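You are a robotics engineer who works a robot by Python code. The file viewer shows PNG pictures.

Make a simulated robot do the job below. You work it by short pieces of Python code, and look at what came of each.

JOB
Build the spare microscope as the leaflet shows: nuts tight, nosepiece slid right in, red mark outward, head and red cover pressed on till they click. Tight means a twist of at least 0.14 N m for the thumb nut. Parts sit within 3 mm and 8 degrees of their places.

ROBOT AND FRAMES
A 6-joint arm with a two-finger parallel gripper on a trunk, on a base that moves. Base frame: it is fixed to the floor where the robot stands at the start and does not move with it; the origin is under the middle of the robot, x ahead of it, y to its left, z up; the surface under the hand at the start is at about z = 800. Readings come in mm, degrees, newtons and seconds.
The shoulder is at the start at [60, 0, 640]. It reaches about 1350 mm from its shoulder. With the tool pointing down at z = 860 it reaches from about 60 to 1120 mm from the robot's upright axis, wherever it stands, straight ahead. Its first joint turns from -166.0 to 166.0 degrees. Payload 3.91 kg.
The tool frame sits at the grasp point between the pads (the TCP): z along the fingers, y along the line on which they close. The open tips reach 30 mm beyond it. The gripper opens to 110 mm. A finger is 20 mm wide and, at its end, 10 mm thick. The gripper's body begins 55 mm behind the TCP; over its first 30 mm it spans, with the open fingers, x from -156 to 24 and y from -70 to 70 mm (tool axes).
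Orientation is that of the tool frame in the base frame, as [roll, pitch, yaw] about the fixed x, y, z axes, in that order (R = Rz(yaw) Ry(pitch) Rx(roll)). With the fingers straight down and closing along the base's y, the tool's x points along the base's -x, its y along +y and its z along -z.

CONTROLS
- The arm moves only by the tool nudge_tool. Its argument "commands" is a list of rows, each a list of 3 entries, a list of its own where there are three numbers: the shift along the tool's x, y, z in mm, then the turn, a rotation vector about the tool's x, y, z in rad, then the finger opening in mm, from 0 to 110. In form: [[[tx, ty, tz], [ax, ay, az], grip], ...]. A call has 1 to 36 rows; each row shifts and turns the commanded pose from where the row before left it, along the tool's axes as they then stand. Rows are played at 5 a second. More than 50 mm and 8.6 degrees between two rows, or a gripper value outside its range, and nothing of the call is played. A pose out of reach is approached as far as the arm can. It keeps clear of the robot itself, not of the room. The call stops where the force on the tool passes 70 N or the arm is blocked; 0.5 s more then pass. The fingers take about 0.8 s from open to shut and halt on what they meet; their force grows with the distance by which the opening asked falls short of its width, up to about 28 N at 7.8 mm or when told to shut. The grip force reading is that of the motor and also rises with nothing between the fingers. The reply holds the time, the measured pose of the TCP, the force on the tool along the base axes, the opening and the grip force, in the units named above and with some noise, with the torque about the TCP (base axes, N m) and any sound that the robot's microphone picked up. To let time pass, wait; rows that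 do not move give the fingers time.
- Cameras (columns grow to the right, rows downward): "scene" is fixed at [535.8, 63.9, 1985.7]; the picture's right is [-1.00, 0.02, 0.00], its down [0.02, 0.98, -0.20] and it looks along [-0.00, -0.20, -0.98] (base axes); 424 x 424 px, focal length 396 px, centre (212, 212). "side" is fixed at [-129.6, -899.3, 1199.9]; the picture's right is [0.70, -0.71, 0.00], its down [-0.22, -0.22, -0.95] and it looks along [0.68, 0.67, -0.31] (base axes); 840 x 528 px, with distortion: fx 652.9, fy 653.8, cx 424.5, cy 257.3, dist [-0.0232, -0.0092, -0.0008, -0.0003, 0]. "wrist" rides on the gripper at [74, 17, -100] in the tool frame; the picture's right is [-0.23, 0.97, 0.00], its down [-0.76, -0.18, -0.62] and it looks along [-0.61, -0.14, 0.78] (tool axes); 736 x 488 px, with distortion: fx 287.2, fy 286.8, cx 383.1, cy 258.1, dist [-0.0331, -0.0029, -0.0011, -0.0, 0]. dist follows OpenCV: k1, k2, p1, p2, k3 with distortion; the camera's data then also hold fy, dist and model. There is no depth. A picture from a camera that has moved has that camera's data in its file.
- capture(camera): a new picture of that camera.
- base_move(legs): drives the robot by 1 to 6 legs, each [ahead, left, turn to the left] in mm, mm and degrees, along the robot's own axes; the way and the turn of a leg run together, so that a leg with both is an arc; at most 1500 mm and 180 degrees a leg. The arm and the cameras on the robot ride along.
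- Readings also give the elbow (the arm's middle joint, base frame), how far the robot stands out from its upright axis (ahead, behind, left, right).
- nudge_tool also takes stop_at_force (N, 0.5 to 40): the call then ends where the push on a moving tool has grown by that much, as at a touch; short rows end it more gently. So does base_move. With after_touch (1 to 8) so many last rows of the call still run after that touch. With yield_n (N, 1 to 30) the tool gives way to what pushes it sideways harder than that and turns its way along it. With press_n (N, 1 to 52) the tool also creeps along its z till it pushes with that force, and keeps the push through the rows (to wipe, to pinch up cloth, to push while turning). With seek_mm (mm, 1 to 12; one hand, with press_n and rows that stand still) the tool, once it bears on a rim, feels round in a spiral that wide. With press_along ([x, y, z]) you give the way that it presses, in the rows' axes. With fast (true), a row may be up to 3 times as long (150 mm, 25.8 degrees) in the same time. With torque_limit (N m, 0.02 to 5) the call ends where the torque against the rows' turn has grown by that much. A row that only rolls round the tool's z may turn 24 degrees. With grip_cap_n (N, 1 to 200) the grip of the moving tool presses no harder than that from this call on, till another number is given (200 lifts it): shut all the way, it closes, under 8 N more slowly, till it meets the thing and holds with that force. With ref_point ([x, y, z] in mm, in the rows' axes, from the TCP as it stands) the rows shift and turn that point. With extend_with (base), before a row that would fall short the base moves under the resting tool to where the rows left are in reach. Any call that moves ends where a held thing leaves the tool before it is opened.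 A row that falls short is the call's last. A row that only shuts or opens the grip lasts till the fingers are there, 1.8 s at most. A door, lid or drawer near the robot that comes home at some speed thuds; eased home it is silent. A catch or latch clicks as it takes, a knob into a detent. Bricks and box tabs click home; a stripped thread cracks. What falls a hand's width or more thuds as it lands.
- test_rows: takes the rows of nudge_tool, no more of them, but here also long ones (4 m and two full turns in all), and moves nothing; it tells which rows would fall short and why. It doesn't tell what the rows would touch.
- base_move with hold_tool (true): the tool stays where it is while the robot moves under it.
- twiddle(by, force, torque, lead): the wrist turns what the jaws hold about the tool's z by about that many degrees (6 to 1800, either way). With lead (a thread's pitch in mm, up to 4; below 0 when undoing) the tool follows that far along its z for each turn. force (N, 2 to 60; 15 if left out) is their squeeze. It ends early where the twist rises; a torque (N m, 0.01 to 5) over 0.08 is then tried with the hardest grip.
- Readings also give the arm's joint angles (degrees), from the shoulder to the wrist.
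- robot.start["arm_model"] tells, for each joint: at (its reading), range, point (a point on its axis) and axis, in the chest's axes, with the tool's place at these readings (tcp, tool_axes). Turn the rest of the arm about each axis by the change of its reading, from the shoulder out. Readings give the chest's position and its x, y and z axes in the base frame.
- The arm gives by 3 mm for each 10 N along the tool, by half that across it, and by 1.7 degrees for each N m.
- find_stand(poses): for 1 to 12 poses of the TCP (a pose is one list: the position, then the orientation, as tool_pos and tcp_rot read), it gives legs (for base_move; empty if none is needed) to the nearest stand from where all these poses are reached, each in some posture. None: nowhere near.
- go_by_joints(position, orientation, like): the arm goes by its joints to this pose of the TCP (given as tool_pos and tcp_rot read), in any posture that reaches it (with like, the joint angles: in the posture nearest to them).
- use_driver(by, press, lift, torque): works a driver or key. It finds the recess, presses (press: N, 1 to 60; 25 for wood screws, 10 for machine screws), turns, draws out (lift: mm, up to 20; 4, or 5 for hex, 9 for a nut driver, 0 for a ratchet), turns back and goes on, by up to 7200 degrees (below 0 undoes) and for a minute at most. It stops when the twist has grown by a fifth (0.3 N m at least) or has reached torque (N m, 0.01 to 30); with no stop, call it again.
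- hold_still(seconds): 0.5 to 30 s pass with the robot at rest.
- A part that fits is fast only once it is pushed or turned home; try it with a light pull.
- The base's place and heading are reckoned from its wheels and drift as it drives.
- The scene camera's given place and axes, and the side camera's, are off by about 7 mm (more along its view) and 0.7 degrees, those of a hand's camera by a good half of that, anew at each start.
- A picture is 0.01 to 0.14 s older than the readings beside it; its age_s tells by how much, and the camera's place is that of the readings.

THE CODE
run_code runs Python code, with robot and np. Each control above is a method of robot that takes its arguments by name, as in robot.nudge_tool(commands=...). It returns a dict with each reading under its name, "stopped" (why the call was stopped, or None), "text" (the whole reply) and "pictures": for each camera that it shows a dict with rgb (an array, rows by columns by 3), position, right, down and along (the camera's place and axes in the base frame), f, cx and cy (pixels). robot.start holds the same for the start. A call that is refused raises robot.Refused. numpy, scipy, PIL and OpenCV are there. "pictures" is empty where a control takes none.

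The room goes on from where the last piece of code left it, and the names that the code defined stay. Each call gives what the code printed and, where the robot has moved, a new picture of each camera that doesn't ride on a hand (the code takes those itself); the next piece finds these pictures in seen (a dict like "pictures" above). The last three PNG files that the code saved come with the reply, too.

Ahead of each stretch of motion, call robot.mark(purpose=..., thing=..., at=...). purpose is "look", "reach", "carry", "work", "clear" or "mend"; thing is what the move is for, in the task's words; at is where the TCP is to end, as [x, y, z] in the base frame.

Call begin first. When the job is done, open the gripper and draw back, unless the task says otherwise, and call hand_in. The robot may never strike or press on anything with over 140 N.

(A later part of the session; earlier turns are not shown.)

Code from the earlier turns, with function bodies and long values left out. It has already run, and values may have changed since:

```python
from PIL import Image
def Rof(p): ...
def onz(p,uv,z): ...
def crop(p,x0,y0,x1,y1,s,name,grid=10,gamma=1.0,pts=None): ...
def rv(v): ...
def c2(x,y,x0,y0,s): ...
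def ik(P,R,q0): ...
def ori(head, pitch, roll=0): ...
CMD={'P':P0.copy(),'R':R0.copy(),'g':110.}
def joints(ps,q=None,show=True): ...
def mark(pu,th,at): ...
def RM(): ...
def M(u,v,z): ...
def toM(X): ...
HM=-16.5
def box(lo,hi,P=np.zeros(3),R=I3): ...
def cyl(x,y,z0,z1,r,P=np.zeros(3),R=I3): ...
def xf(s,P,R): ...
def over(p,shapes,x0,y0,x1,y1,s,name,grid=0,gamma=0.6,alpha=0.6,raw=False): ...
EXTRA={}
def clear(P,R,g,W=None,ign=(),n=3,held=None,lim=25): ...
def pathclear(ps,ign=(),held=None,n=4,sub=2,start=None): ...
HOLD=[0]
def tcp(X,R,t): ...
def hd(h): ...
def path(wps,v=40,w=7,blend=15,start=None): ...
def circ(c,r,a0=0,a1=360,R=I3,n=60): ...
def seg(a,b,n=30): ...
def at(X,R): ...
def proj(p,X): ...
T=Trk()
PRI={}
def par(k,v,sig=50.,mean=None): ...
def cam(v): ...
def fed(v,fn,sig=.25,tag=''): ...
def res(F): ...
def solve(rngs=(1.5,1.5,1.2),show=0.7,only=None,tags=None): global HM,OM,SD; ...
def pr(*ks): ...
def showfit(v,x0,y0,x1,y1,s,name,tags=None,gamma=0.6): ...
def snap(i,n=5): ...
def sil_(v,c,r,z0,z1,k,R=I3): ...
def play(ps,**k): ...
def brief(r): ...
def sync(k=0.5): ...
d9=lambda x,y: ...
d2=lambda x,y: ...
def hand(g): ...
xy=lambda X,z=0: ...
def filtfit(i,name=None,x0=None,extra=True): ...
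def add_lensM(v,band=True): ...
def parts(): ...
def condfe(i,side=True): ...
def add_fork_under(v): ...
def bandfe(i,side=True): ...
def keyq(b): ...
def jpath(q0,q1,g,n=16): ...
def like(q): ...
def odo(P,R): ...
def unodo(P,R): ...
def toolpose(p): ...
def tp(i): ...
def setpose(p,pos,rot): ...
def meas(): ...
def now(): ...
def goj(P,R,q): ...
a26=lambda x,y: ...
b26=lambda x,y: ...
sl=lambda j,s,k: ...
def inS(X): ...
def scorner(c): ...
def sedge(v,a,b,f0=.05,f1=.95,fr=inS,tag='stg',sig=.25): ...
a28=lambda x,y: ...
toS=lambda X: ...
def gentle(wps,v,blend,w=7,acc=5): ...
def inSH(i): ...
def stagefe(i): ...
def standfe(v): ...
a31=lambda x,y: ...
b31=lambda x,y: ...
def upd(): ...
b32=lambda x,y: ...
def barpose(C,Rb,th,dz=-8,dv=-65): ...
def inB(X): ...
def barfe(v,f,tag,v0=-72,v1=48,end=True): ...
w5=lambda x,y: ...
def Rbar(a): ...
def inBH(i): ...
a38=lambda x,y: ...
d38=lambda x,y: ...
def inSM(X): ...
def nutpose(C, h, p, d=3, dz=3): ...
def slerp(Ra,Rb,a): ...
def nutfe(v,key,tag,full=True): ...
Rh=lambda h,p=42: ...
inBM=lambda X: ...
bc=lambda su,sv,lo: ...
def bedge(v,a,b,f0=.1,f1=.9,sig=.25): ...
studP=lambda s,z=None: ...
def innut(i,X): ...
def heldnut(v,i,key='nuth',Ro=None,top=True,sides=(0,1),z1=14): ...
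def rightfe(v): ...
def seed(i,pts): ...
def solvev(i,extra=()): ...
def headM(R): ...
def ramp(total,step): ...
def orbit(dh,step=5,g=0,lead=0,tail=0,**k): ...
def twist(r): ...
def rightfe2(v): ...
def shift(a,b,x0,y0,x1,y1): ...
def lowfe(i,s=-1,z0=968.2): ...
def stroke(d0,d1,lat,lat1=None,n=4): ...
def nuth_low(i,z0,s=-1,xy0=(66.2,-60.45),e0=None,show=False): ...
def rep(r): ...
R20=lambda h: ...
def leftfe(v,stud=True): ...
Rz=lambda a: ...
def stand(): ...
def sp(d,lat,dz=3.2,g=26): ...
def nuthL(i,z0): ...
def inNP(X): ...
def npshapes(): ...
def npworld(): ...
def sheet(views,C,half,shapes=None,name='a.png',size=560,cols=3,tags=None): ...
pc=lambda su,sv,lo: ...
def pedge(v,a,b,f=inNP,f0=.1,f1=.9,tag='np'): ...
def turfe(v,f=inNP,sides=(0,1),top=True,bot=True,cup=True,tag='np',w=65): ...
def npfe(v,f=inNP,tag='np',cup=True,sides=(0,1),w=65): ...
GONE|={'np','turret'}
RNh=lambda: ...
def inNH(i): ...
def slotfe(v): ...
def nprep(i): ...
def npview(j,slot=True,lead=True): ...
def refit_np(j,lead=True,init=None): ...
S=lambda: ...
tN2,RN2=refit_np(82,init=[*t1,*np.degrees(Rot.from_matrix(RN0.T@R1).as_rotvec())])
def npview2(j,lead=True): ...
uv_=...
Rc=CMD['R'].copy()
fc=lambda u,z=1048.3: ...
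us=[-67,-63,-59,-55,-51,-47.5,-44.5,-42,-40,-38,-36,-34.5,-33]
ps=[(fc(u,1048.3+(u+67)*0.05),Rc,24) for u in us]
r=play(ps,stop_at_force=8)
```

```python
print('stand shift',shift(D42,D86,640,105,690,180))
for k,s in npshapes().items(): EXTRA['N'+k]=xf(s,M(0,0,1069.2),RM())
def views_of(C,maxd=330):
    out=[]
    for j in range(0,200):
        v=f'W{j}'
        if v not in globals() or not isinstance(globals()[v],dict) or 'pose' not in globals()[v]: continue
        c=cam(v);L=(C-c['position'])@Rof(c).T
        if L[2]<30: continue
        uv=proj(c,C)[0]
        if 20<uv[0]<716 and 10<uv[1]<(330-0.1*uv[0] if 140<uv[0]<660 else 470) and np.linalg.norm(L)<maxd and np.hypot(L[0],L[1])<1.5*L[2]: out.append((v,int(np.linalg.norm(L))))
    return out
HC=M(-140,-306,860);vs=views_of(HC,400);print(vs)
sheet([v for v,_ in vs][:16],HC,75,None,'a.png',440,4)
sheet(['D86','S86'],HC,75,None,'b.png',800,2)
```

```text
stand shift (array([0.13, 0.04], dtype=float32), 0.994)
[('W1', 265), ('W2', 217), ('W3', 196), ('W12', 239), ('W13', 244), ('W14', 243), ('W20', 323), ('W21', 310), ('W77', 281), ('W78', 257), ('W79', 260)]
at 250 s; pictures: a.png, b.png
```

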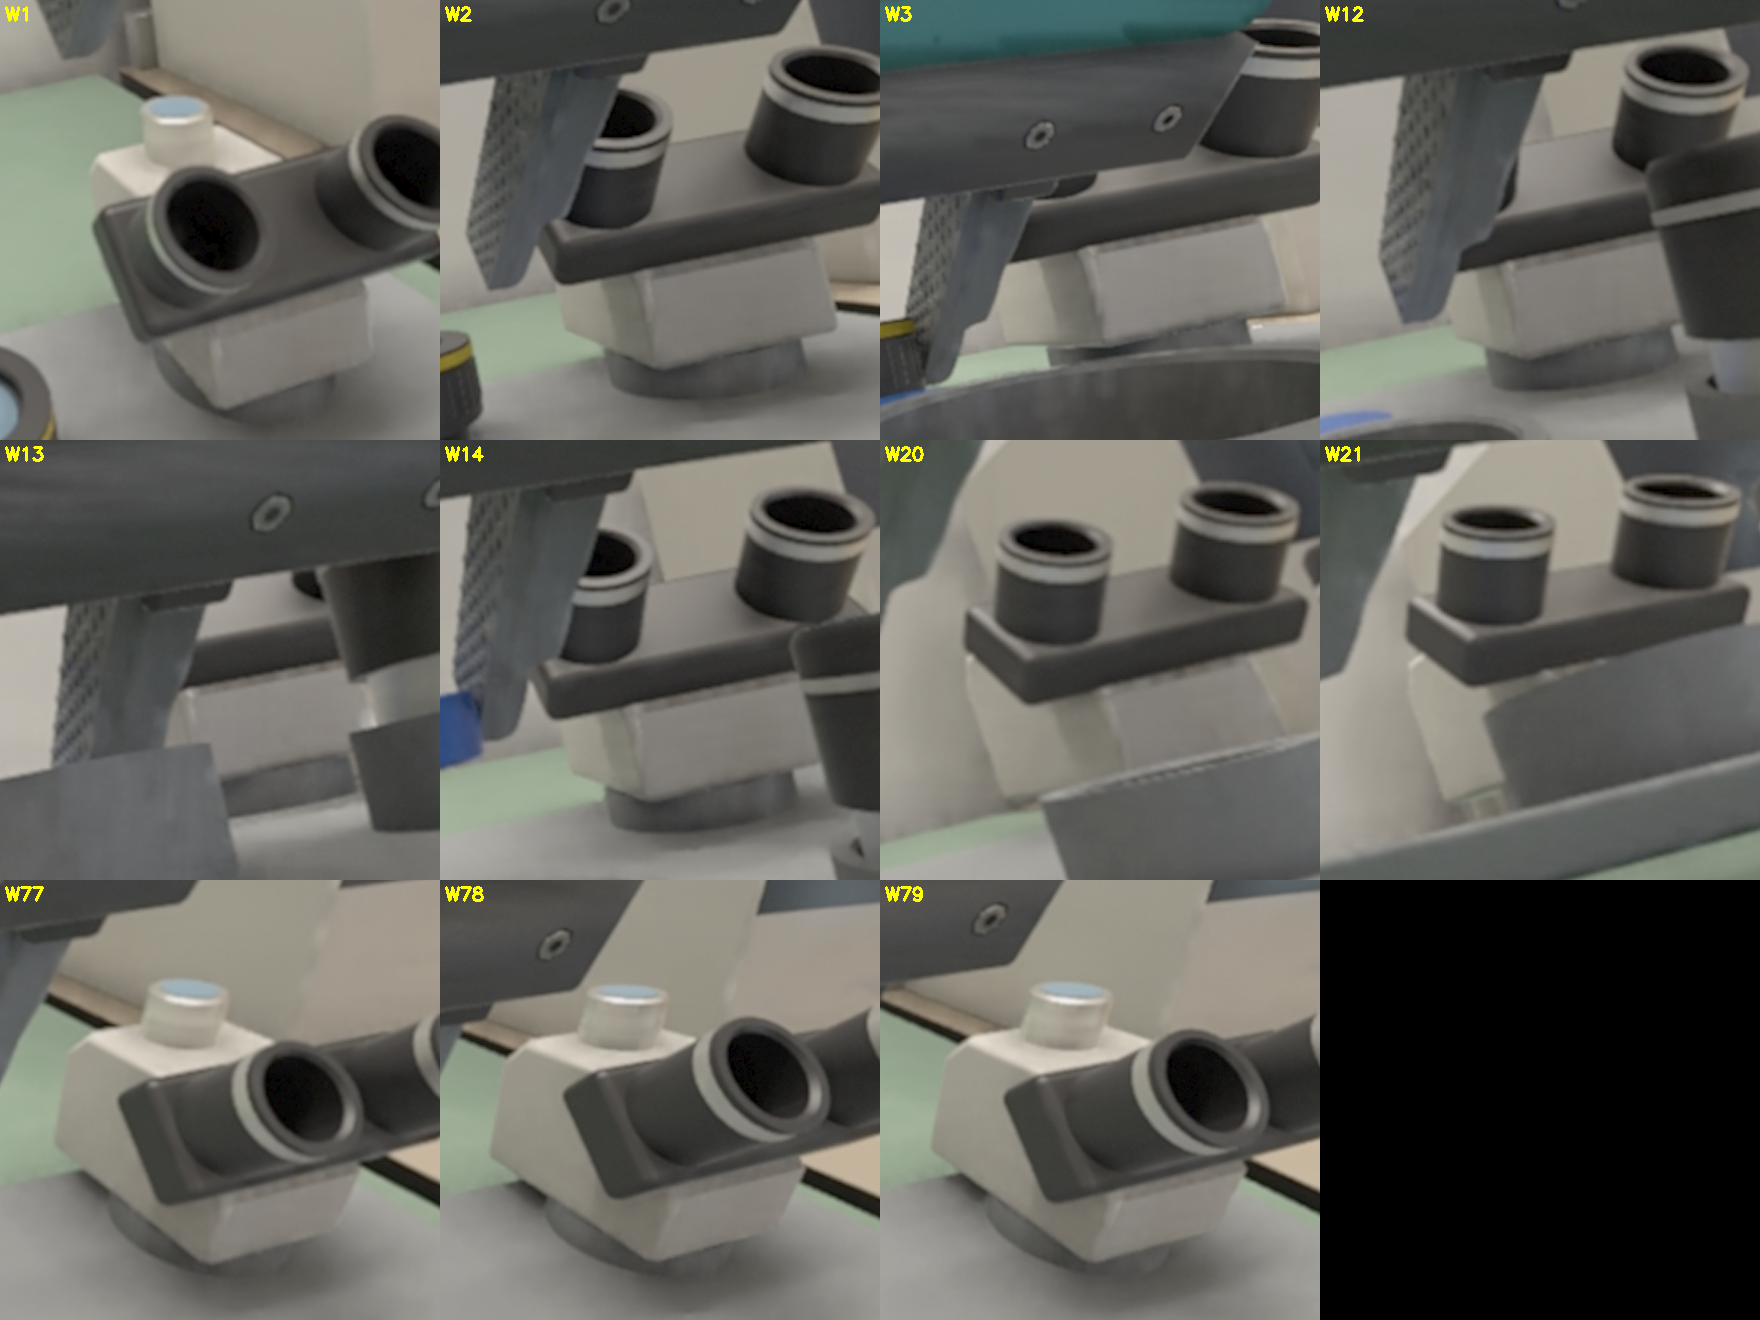

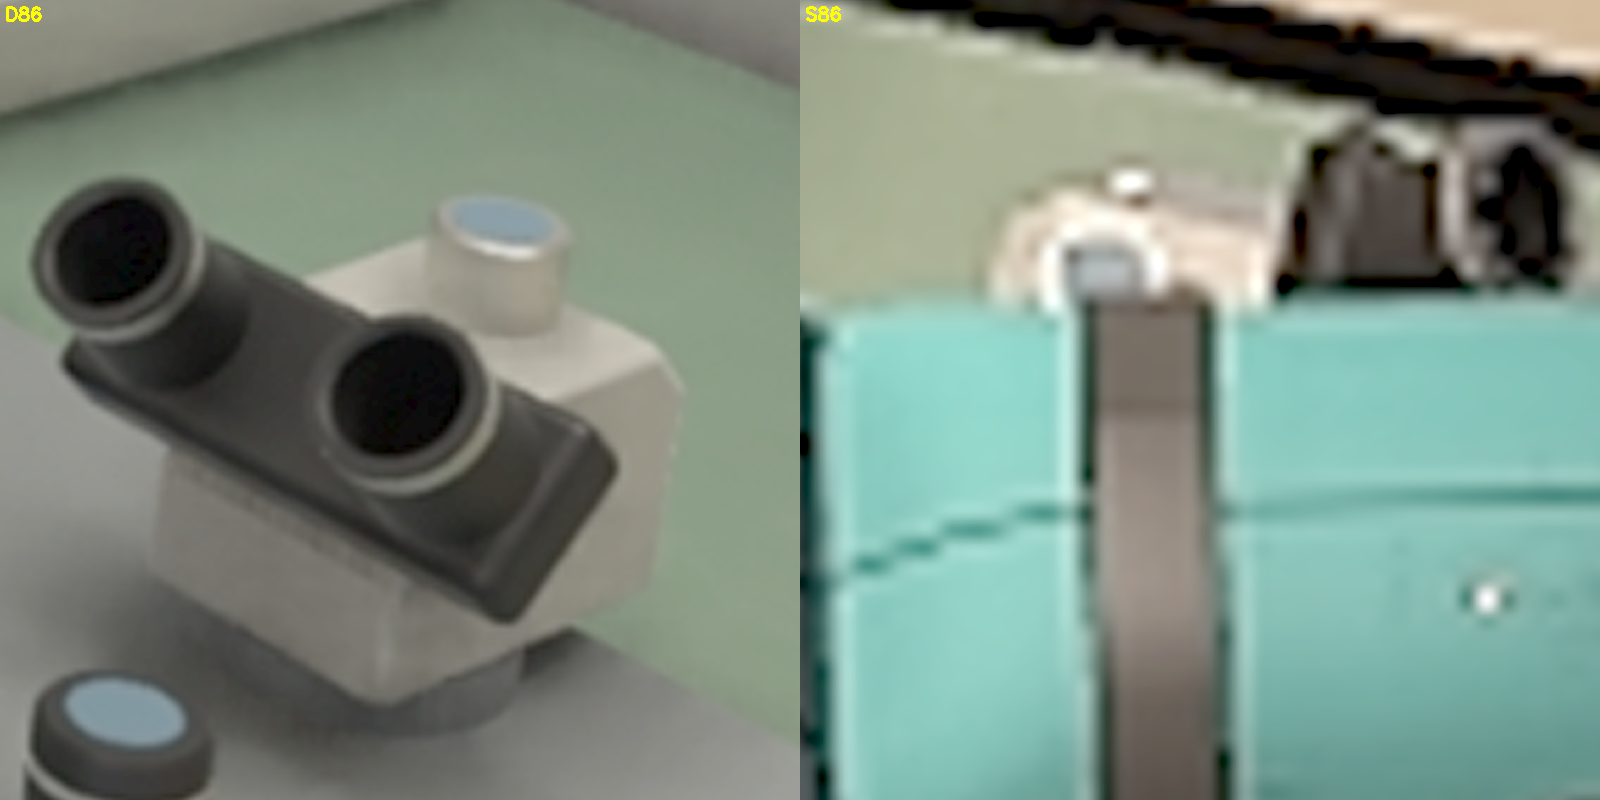

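```python
tm=(T['tubeL']+T['tubeR'])/2;dv=T['tubeL']-T['tubeR'];hh=np.degrees(np.arctan2(dv[1],dv[0]))-90;print(hh,np.linalg.norm(dv),np.degrees(np.arctan2(*(T['port']-tm)[1::-1])),np.linalg.norm((T['port']-tm)[:2]))
c0=T['port']-hd(hh)*12
par('hdP',[c0[0],c0[1],820.5,hh],[3,3,2,2])
par('hdB',[-36,36,28,54,26.5],3)     # body front, back, half width, top, cup r
par('hdQ',[12,72.5,12],[5,2,1])     # port x, top, r
par('hdT',[-57.2,70.2,32.2,45,15,12.3],[5,2,1,1.5,1,1])   # tube mouth x,z, half gap, angle, r out, r in
par('hdK',[24,36,52,19],3)    # block: top and bottom depth from mouth, half width, half height
def inHD(X): p=T['hdP'];return np.array(X,float)@rv([0,0,np.radians(p[3])]).T+p[:3]
Rtube=lambda:rv([0,-np.radians(90-T['hdT'][3]),0])
tubeC=lambda s:np.array([T['hdT'][0],s*T['hdT'][2],T['hdT'][1]])
def hdshapes():
    b,q,t,k=T['hdB'],T['hdQ'],T['hdT'],T['hdK']
    return {'h_body':box((b[0],-b[2],0),(b[1],b[2],b[3])),'h_port':cyl(q[0],0,b[3],q[1],q[2]),'h_tL':cyl(0,0,-k[0],0,t[4],tubeC(1),Rtube()),'h_tR':cyl(0,0,-k[0],0,t[4],tubeC(-1),Rtube()),'h_blk':box((-k[3],-k[2],-k[1]),(k[3],k[2],-k[0]),tubeC(0),Rtube()),'h_spig':cyl(0,0,-12,0,b[4])}
def hdworld(): p=T['hdP'];return [xf(s,p[:3],rv([0,0,np.radians(p[3])])) for s in hdshapes().values()]
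sheet(['W1','W2','W78','W20','D86','S62'],HC,70,hdworld(),'a.png',600,3)
```

```text
-14.265796145686977 64.45684336792125 -14.872993598288248 69.0348018165535
at 250 s; pictures: a.png
```

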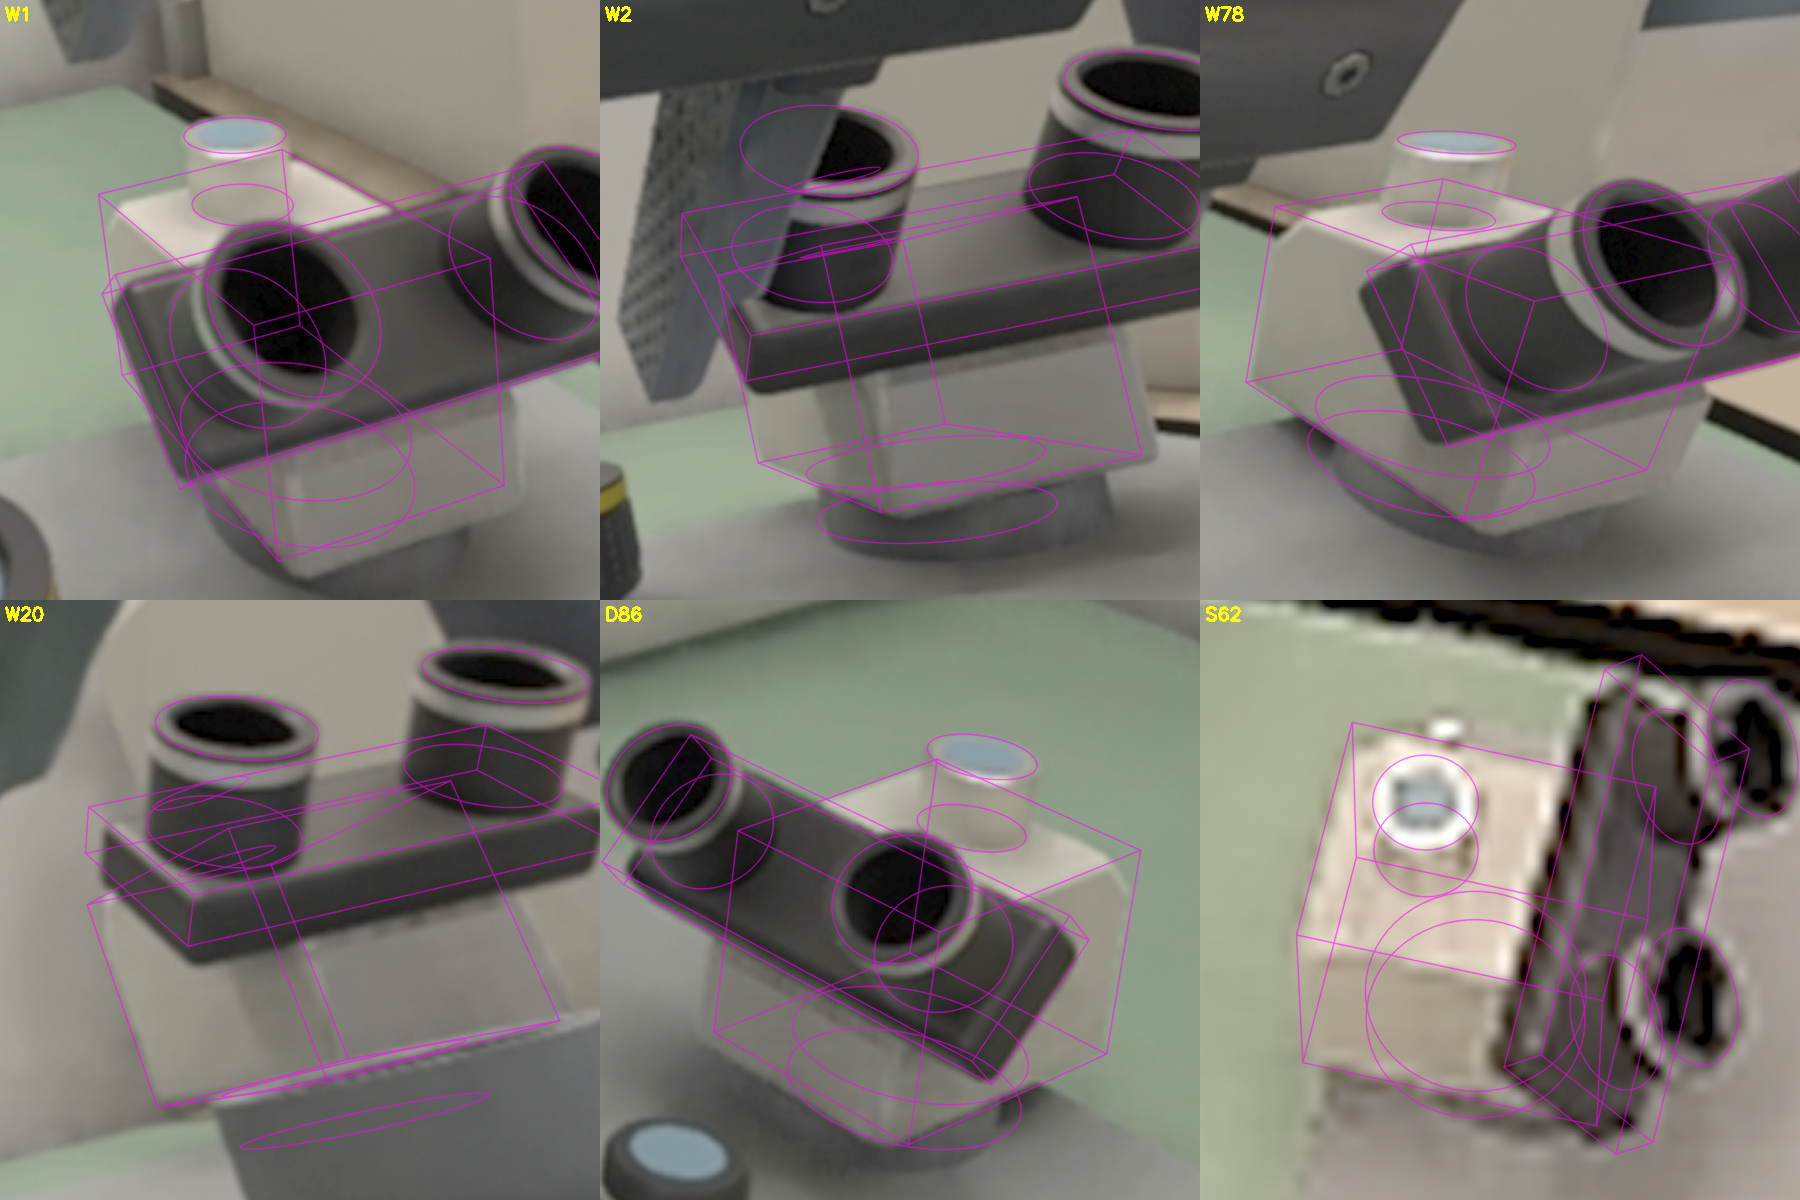

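```python
c0=T['port']-hd(hh)*20.5
par('hdP',[c0[0],c0[1],821,hh],[3,3,2,2]);par('hdB',[-34.5,43.5,27.5,53,28],3);par('hdQ',[20.5,72,12.3],[5,2,1]);par('hdT',[-48.6,69.7,32.2,45,15.2,12],[5,2,1,1.5,1,1]);par('hdK',[25,38,50,17.5],3)
def hdfe(v,f=inHD,tag='hd',tubes=(1,-1),port=True,cup=True,body=True,side=None,inner=True,Rf=None):
    c=cam(v);o=f((0,0,0));Rw=(lambda:np.array([f(e)-f((0,0,0)) for e in np.eye(3)]).T);e=Rw().T@(c['position']-o);a=np.degrees(np.arctan2(e[1],e[0]))
    b,q,t=(lambda:T['hdB']),(lambda:T['hdQ']),(lambda:T['hdT']);s_=np.sign(e[1]) if side is None else side
    for s in tubes:
        if inner: fed(v,lambda s=s:f(circ(tubeC(s),t()[5],R=Rtube())),tag=tag)
        for k in(0,1): fed(v,lambda s=s,k=k:sil_(v,f(tubeC(s)),t()[4],-16,-8,k,Rw()@Rtube()),.35,tag=tag)
    if port:
        for k in(0,1): fed(v,lambda k=k:sil_(v,f((q()[0],0,0)),q()[2],q()[1]-7,q()[1]-2,k,Rw()),tag=tag)
        fed(v,lambda:f(circ((q()[0],0,q()[1]),q()[2],a+130,a+230)),.4,tag=tag)
    if cup: fed(v,lambda:circ((*f((0,0,0))[:2],T['ztray'][0]),b()[4],a-70,a+70),.4,tag=tag)
    if body:
        fed(v,lambda:f(seg((b()[0],-22,0),(b()[0],22,0))),tag=tag)
        if s_: fed(v,lambda:f(seg((b()[0]+6,s_*b()[2],0),(b()[1]-6,s_*b()[2],0))),tag=tag);fed(v,lambda:f(seg((b()[1],s_*b()[2],5),(b()[1],s_*b()[2],35))),tag=tag);fed(v,lambda:f(seg((b()[0],-s_*b()[2],3),(b()[0],-s_*b()[2],16))),tag=tag)
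hdfe('D86');hdfe('W77',tubes=(1,));hdfe('W78',tubes=(1,));hdfe('W1');hdfe('W2',tubes=(-1,),port=False,side=0);hdfe('W14',tubes=(-1,),port=False,side=0);hdfe('W20',port=False,cup=False,body=False)
for v in('W2','W14'):
    for k in(0,1): fed(v,lambda k=k,v=v:sil_(v,inHD((0,0,0)),T['hdB'][4],-10,-5,k),tag='hd')
solve((3,2.5,2,1.5,1.2),only=['hdP','hdB','hdQ','hdT'],tags='hd');pr('hdP','hdB','hdQ','hdT');print(toM(T['hdP'][:3]))
sheet(['W1','W2','W78','W20','D86','S62'],HC,70,hdworld(),'a.png',600,3)
sheet(['S62','D62','W1'],M(0,0,1105),50,[stand()['ringH']],'b.png',600,3)
```

```text
[('D86', 'hd', 0.9), ('W77', 'hd', 0.8), ('W77', 'hd', 0.8), ('W78', 'hd', 0.8), ('W78', 'hd', 0.9), ('W2', 'hd', 1.0), ('W14', 'hd', 1.0)]
hdP [ 509.39 -654.81  820.74  -14.74] +- [0.14 0.06 0.05 0.06]
hdB [-33.34  44.1   26.86  53.    27.61] +- [0.15 0.2  0.07 3.   0.06]
hdQ [20.68 72.04 12.1 ] +- [0.15 0.12 0.04]
hdT [-48.29  70.21  32.13  45.71  15.19  11.74] +- [0.15 0.07 0.05 0.24 0.03 0.04]
[-139.92 -306.39  820.74]
at 250 s; pictures: a.png, b.png
```

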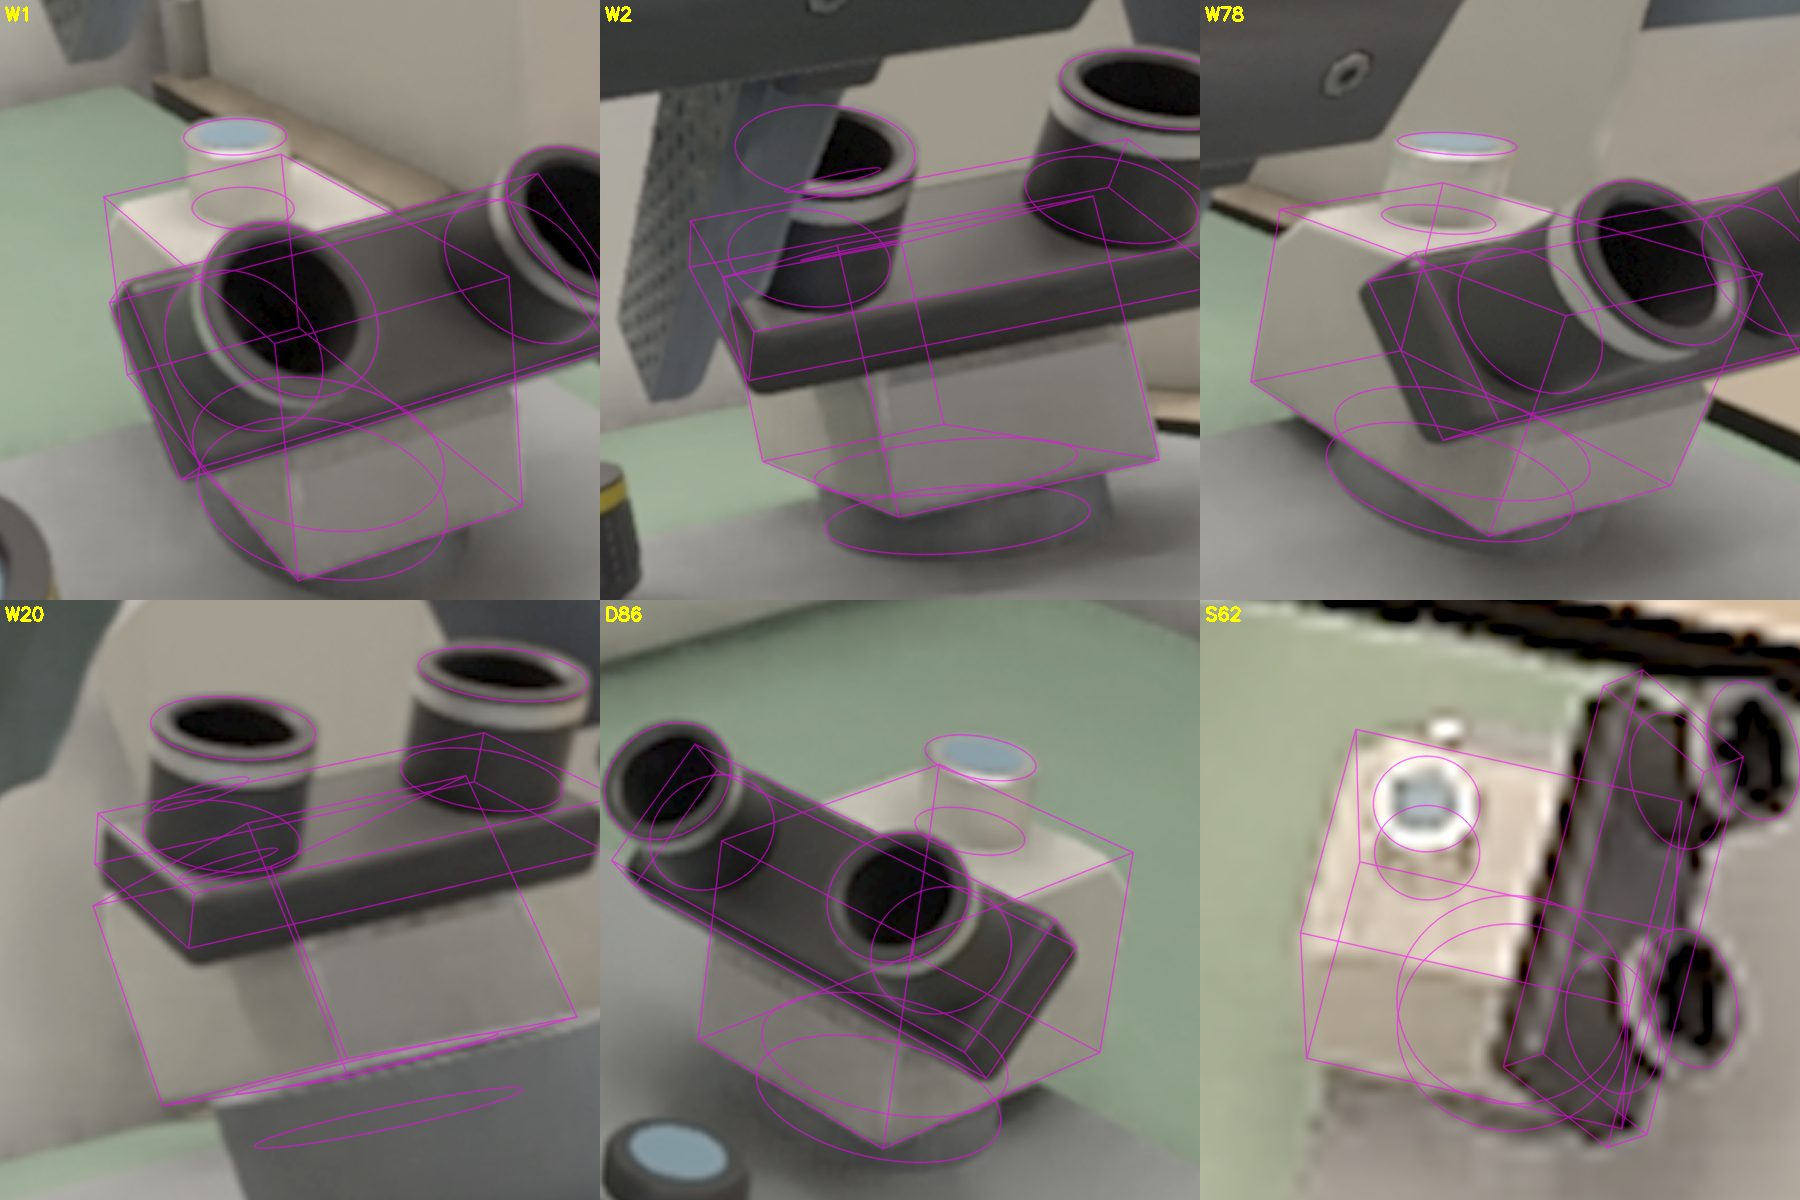

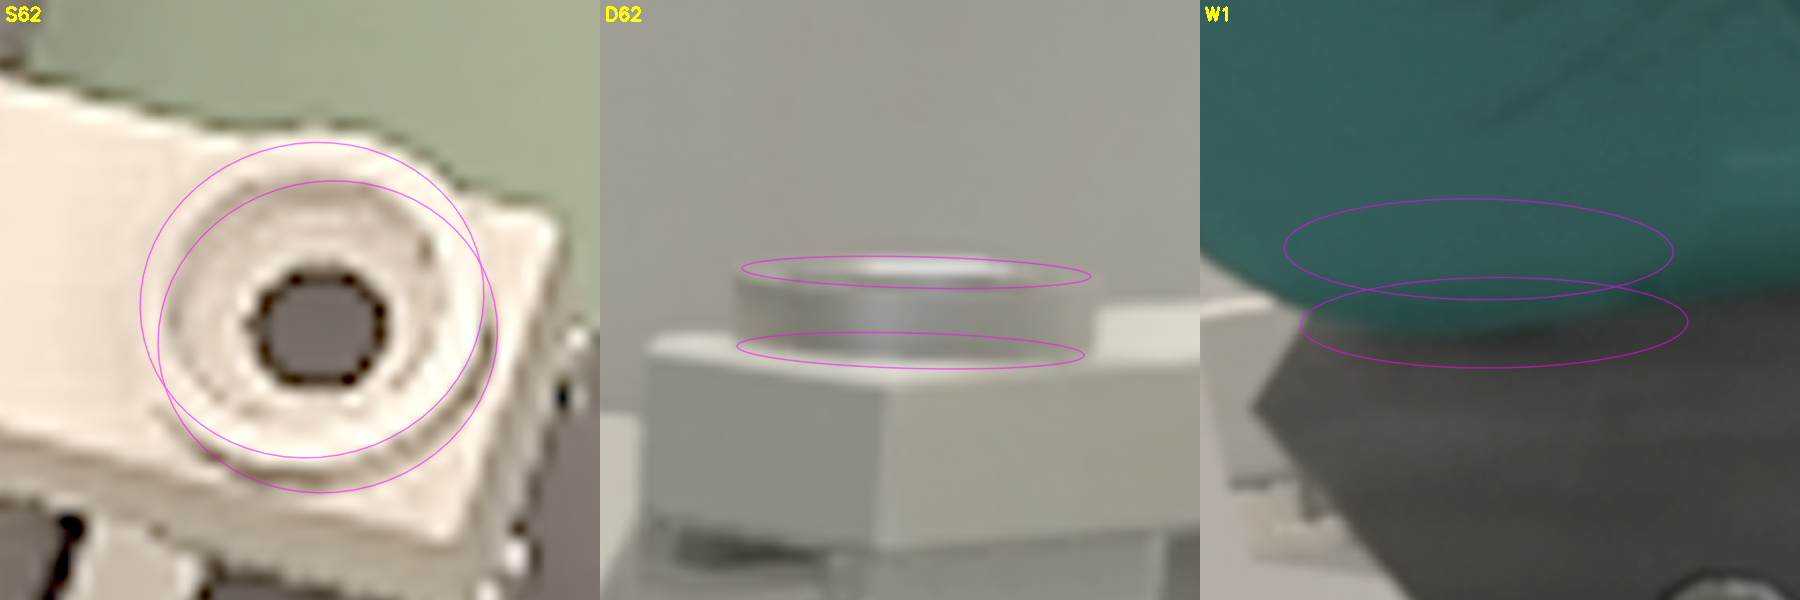

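```python
def shift_origin(dx):
    T['hdP'][:2]+=hd(T['hdP'][3])[:2]*dx;T['hdB'][:2]-=dx;T['hdQ'][0]-=dx;T['hdT'][0]-=dx
    for k in('hdP','hdB','hdQ','hdT'): PRI[k]=(T[k].copy(),PRI[k][1])
shift_origin(-3.7);T['hdB'][4]=29.2
solve((3,2.5,2,1.5,1.2),only=['hdP','hdB','hdQ','hdT'],tags='hd');pr('hdP','hdB','hdQ','hdT');print(toM(T['hdP'][:3]))
sheet(['W1','W2','W78','W14','D86','W62'],HC-[0,0,20],60,hdworld(),'a.png',560,3)
HH=T['hdP'][3];Rg=ori(HH,88,0);Pg=tcp(inHD((17,0,14)),Rg,(0,0,30))
GONE|={'head','port','bino','tubeL','tubeR'}
for k,s in zip(hdshapes(),hdworld()): EXTRA['T'+k]=s
print(clear(Pg,Rg,74,None,[],6),ik(Pg,Rg,np.array([30,0,110,0,70,40.]))[0].round(0))
tH=Rg.T@(T['hdP'][:3]-Pg);Rp=ori(HM,88,0);Pp=tcp(M(0,0,1111),Rp,tH);print(clear(Pp,Rp,66,None,[],6,lim=40),ik(Pp,Rp,np.array([0,10,70,0,90,20.]))[0].round(0))
Pp=tcp(M(0,0,1150),Rp,tH);print(ik(Pp,Rp,np.array([0,10,70,0,90,20.]))[0].round(0))
a=over(cam('W48'),[stand()['wall']],0,0,400,150,2.2,None,0,0.7,0.6,True);b=over(cam('W80'),[stand()['wall']],150,120,550,270,2.2,None,0,0.7,0.6,True);Image.fromarray(np.vstack([a,b])).save('b.png')
print(toM(onz(cam('W80'),[c2(400,360,0,0,1.6)],800.8)),toM(onz(cam('W80'),[c2(820,261,0,0,1.6)],800.8)),toM(onz(cam('W48'),[c2(200,61,0,0,1.6)],800.8)))
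```

```text
[('D86', 'hd', 0.9), ('W77', 'hd', 0.8), ('W78', 'hd', 0.8)]
hdP [ 504.56 -653.54  820.73  -14.78] +- [0.11 0.06 0.05 0.06]
hdB [-28.34  49.13  26.83  53.    28.98] +- [0.12 0.18 0.07 3.   0.05]
hdQ [25.68 72.04 12.09] +- [0.12 0.12 0.04]
hdT [-43.29  70.18  32.1   45.83  15.19  11.71] +- [0.12 0.07 0.05 0.24 0.03 0.04]
[-144.92 -306.5   820.73]
[(9.9, 'fin+', 'Th_blk'), (9.9, 'fin-', 'Th_blk'), (10.2, 'fin+', 'Th_body'), (10.2, 'fin-', 'Th_body'), (10.2, 'tip+', 'Th_body'), (10.2, 'tip-', 'Th_body')] [ 27.   5. 106.   1.  67. -12.]
[(14.6, 'tip+', 'ringH'), (14.6, 'tip-', 'ringH'), (18.5, 'clens', 'wall'), (25.2, 'copper', 'wall'), (26.0, 'tip+', 'arm'), (26.0, 'tip-', 'arm')] [  2.  22.  53.  -0. 103.  14.]
[  2.  24.  45.  -0. 109.  14.]
[ 192.05 -287.38  800.8 ] [176.52 190.1  800.8 ] [ 187.05 -187.46  800.8 ]
at 250 s; pictures: a.png, b.png
```

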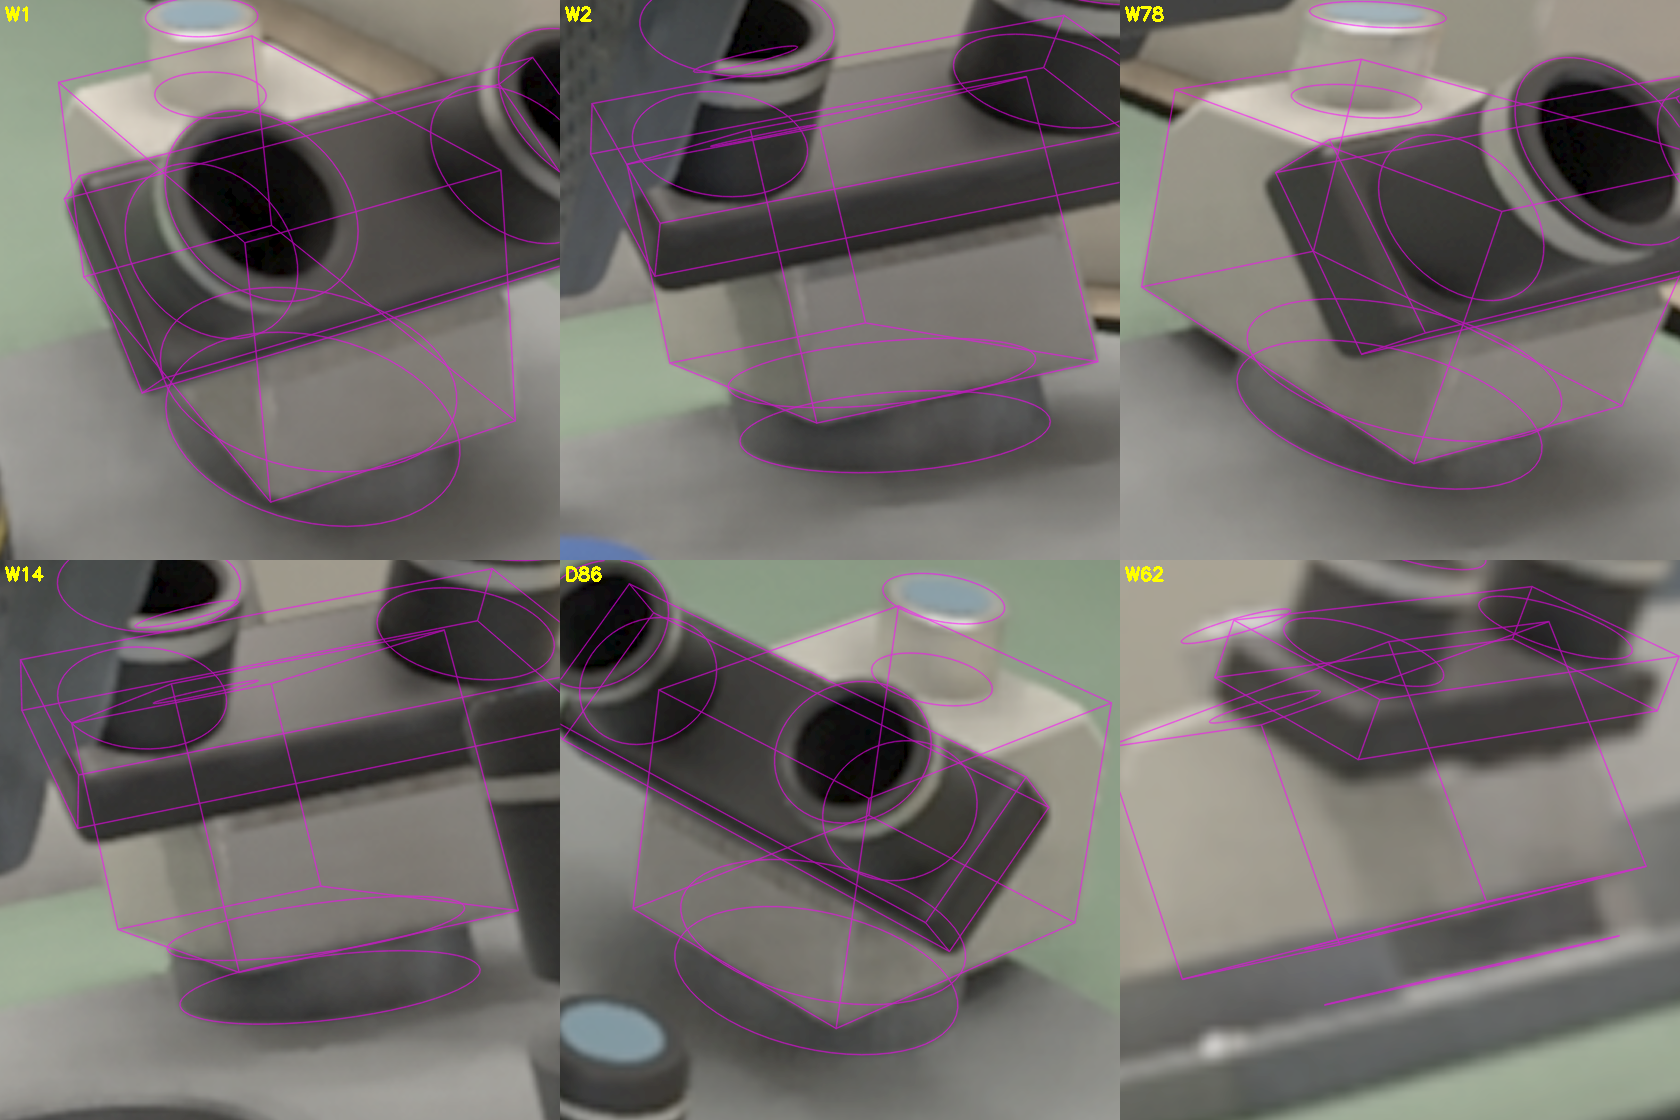

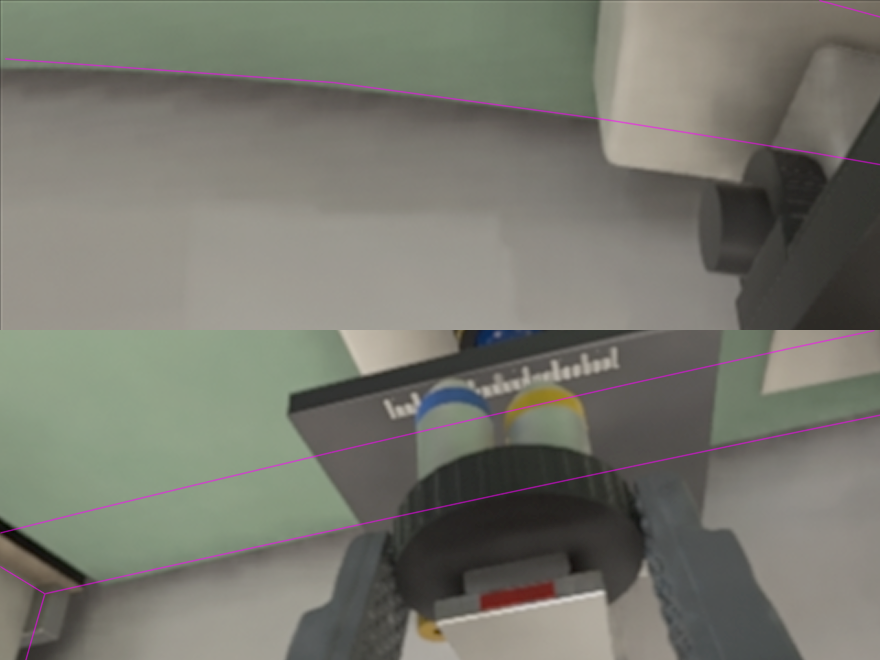

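```python
T['hdK'][:]=[26,41,49.5,17]
for k,s in zip(hdshapes(),hdworld()): EXTRA['T'+k]=s
HH=T['hdP'][3];Rg=ori(HH,84,0);Pg=tcp(inHD((19,0,14)),Rg,(0,0,30));print(clear(Pg,Rg,74,None,[],3))
Ppre=Pg+[0,0,55]+hd(HH)*3
P0,R0=CMD['P'].copy(),CMD['R'].copy()
wps=[(P0+RM()@[-45,-8,8],R0,36),(M(-115,-150,1060),slerp(R0,Rg,0.5),64),(Ppre+[0,0,50],Rg,78),(Ppre,Rg,78)]
ps=path(wps,38,6.5,30)
pc_=pathclear(ps,n=6,ign=['Nh_tur']);print(pc_);joints(ps)
if pc_[0][0]>8:
    mark('reach','head',Pg)
    r=play(ps)
    snap(87)
    over(cam('W87'),hdworld(),200,20,560,320,4,'b.png',0,0.7,0.4,True)
    over(cam('D87'),[xf(s,M(0,0,1069.2),RM()) for s in list(npshapes().values())[2:3]],540,100,680,220,10,'a.png',0,0.7,0.4,True)
```

```text
[(7.4, 'fin+', 'Th_blk'), (7.4, 'fin-', 'Th_blk'), (10.2, 'fin+', 'Th_body')]
[(16.4, 'tip+', 'Nh_obj', 0), (16.8, 'tip-', 'Nh_obj', 0), (17.7, 'tip-', 'railR', 0), (18.3, 'tip+', 'railL', 0), (19.3, 'tip+', 'Th_body', 12), (19.3, 'tip-', 'Th_body', 12)]
n 13 end [ 27.   3. 103.   2.  68. -13.] min [ -1.  -1.  88.  -6.  68. -13.] max [ 27.   3. 103.   2.  74.  17.] step [4. 2. 2. 2. 2. 4.]
t 254.1 pos [526.0, -661.6, 920.5] rot [179.9, 5.8, 165.5] F [0.1, 0.4, -0.2] M [-0.03, -0.01, -0.02] open 78.3 gf 0.2
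    err [ 0.1  -1.6   1.34] [0.15 0.17 0.06]
at 254 s; pictures: scene, side, b.png, a.png
```

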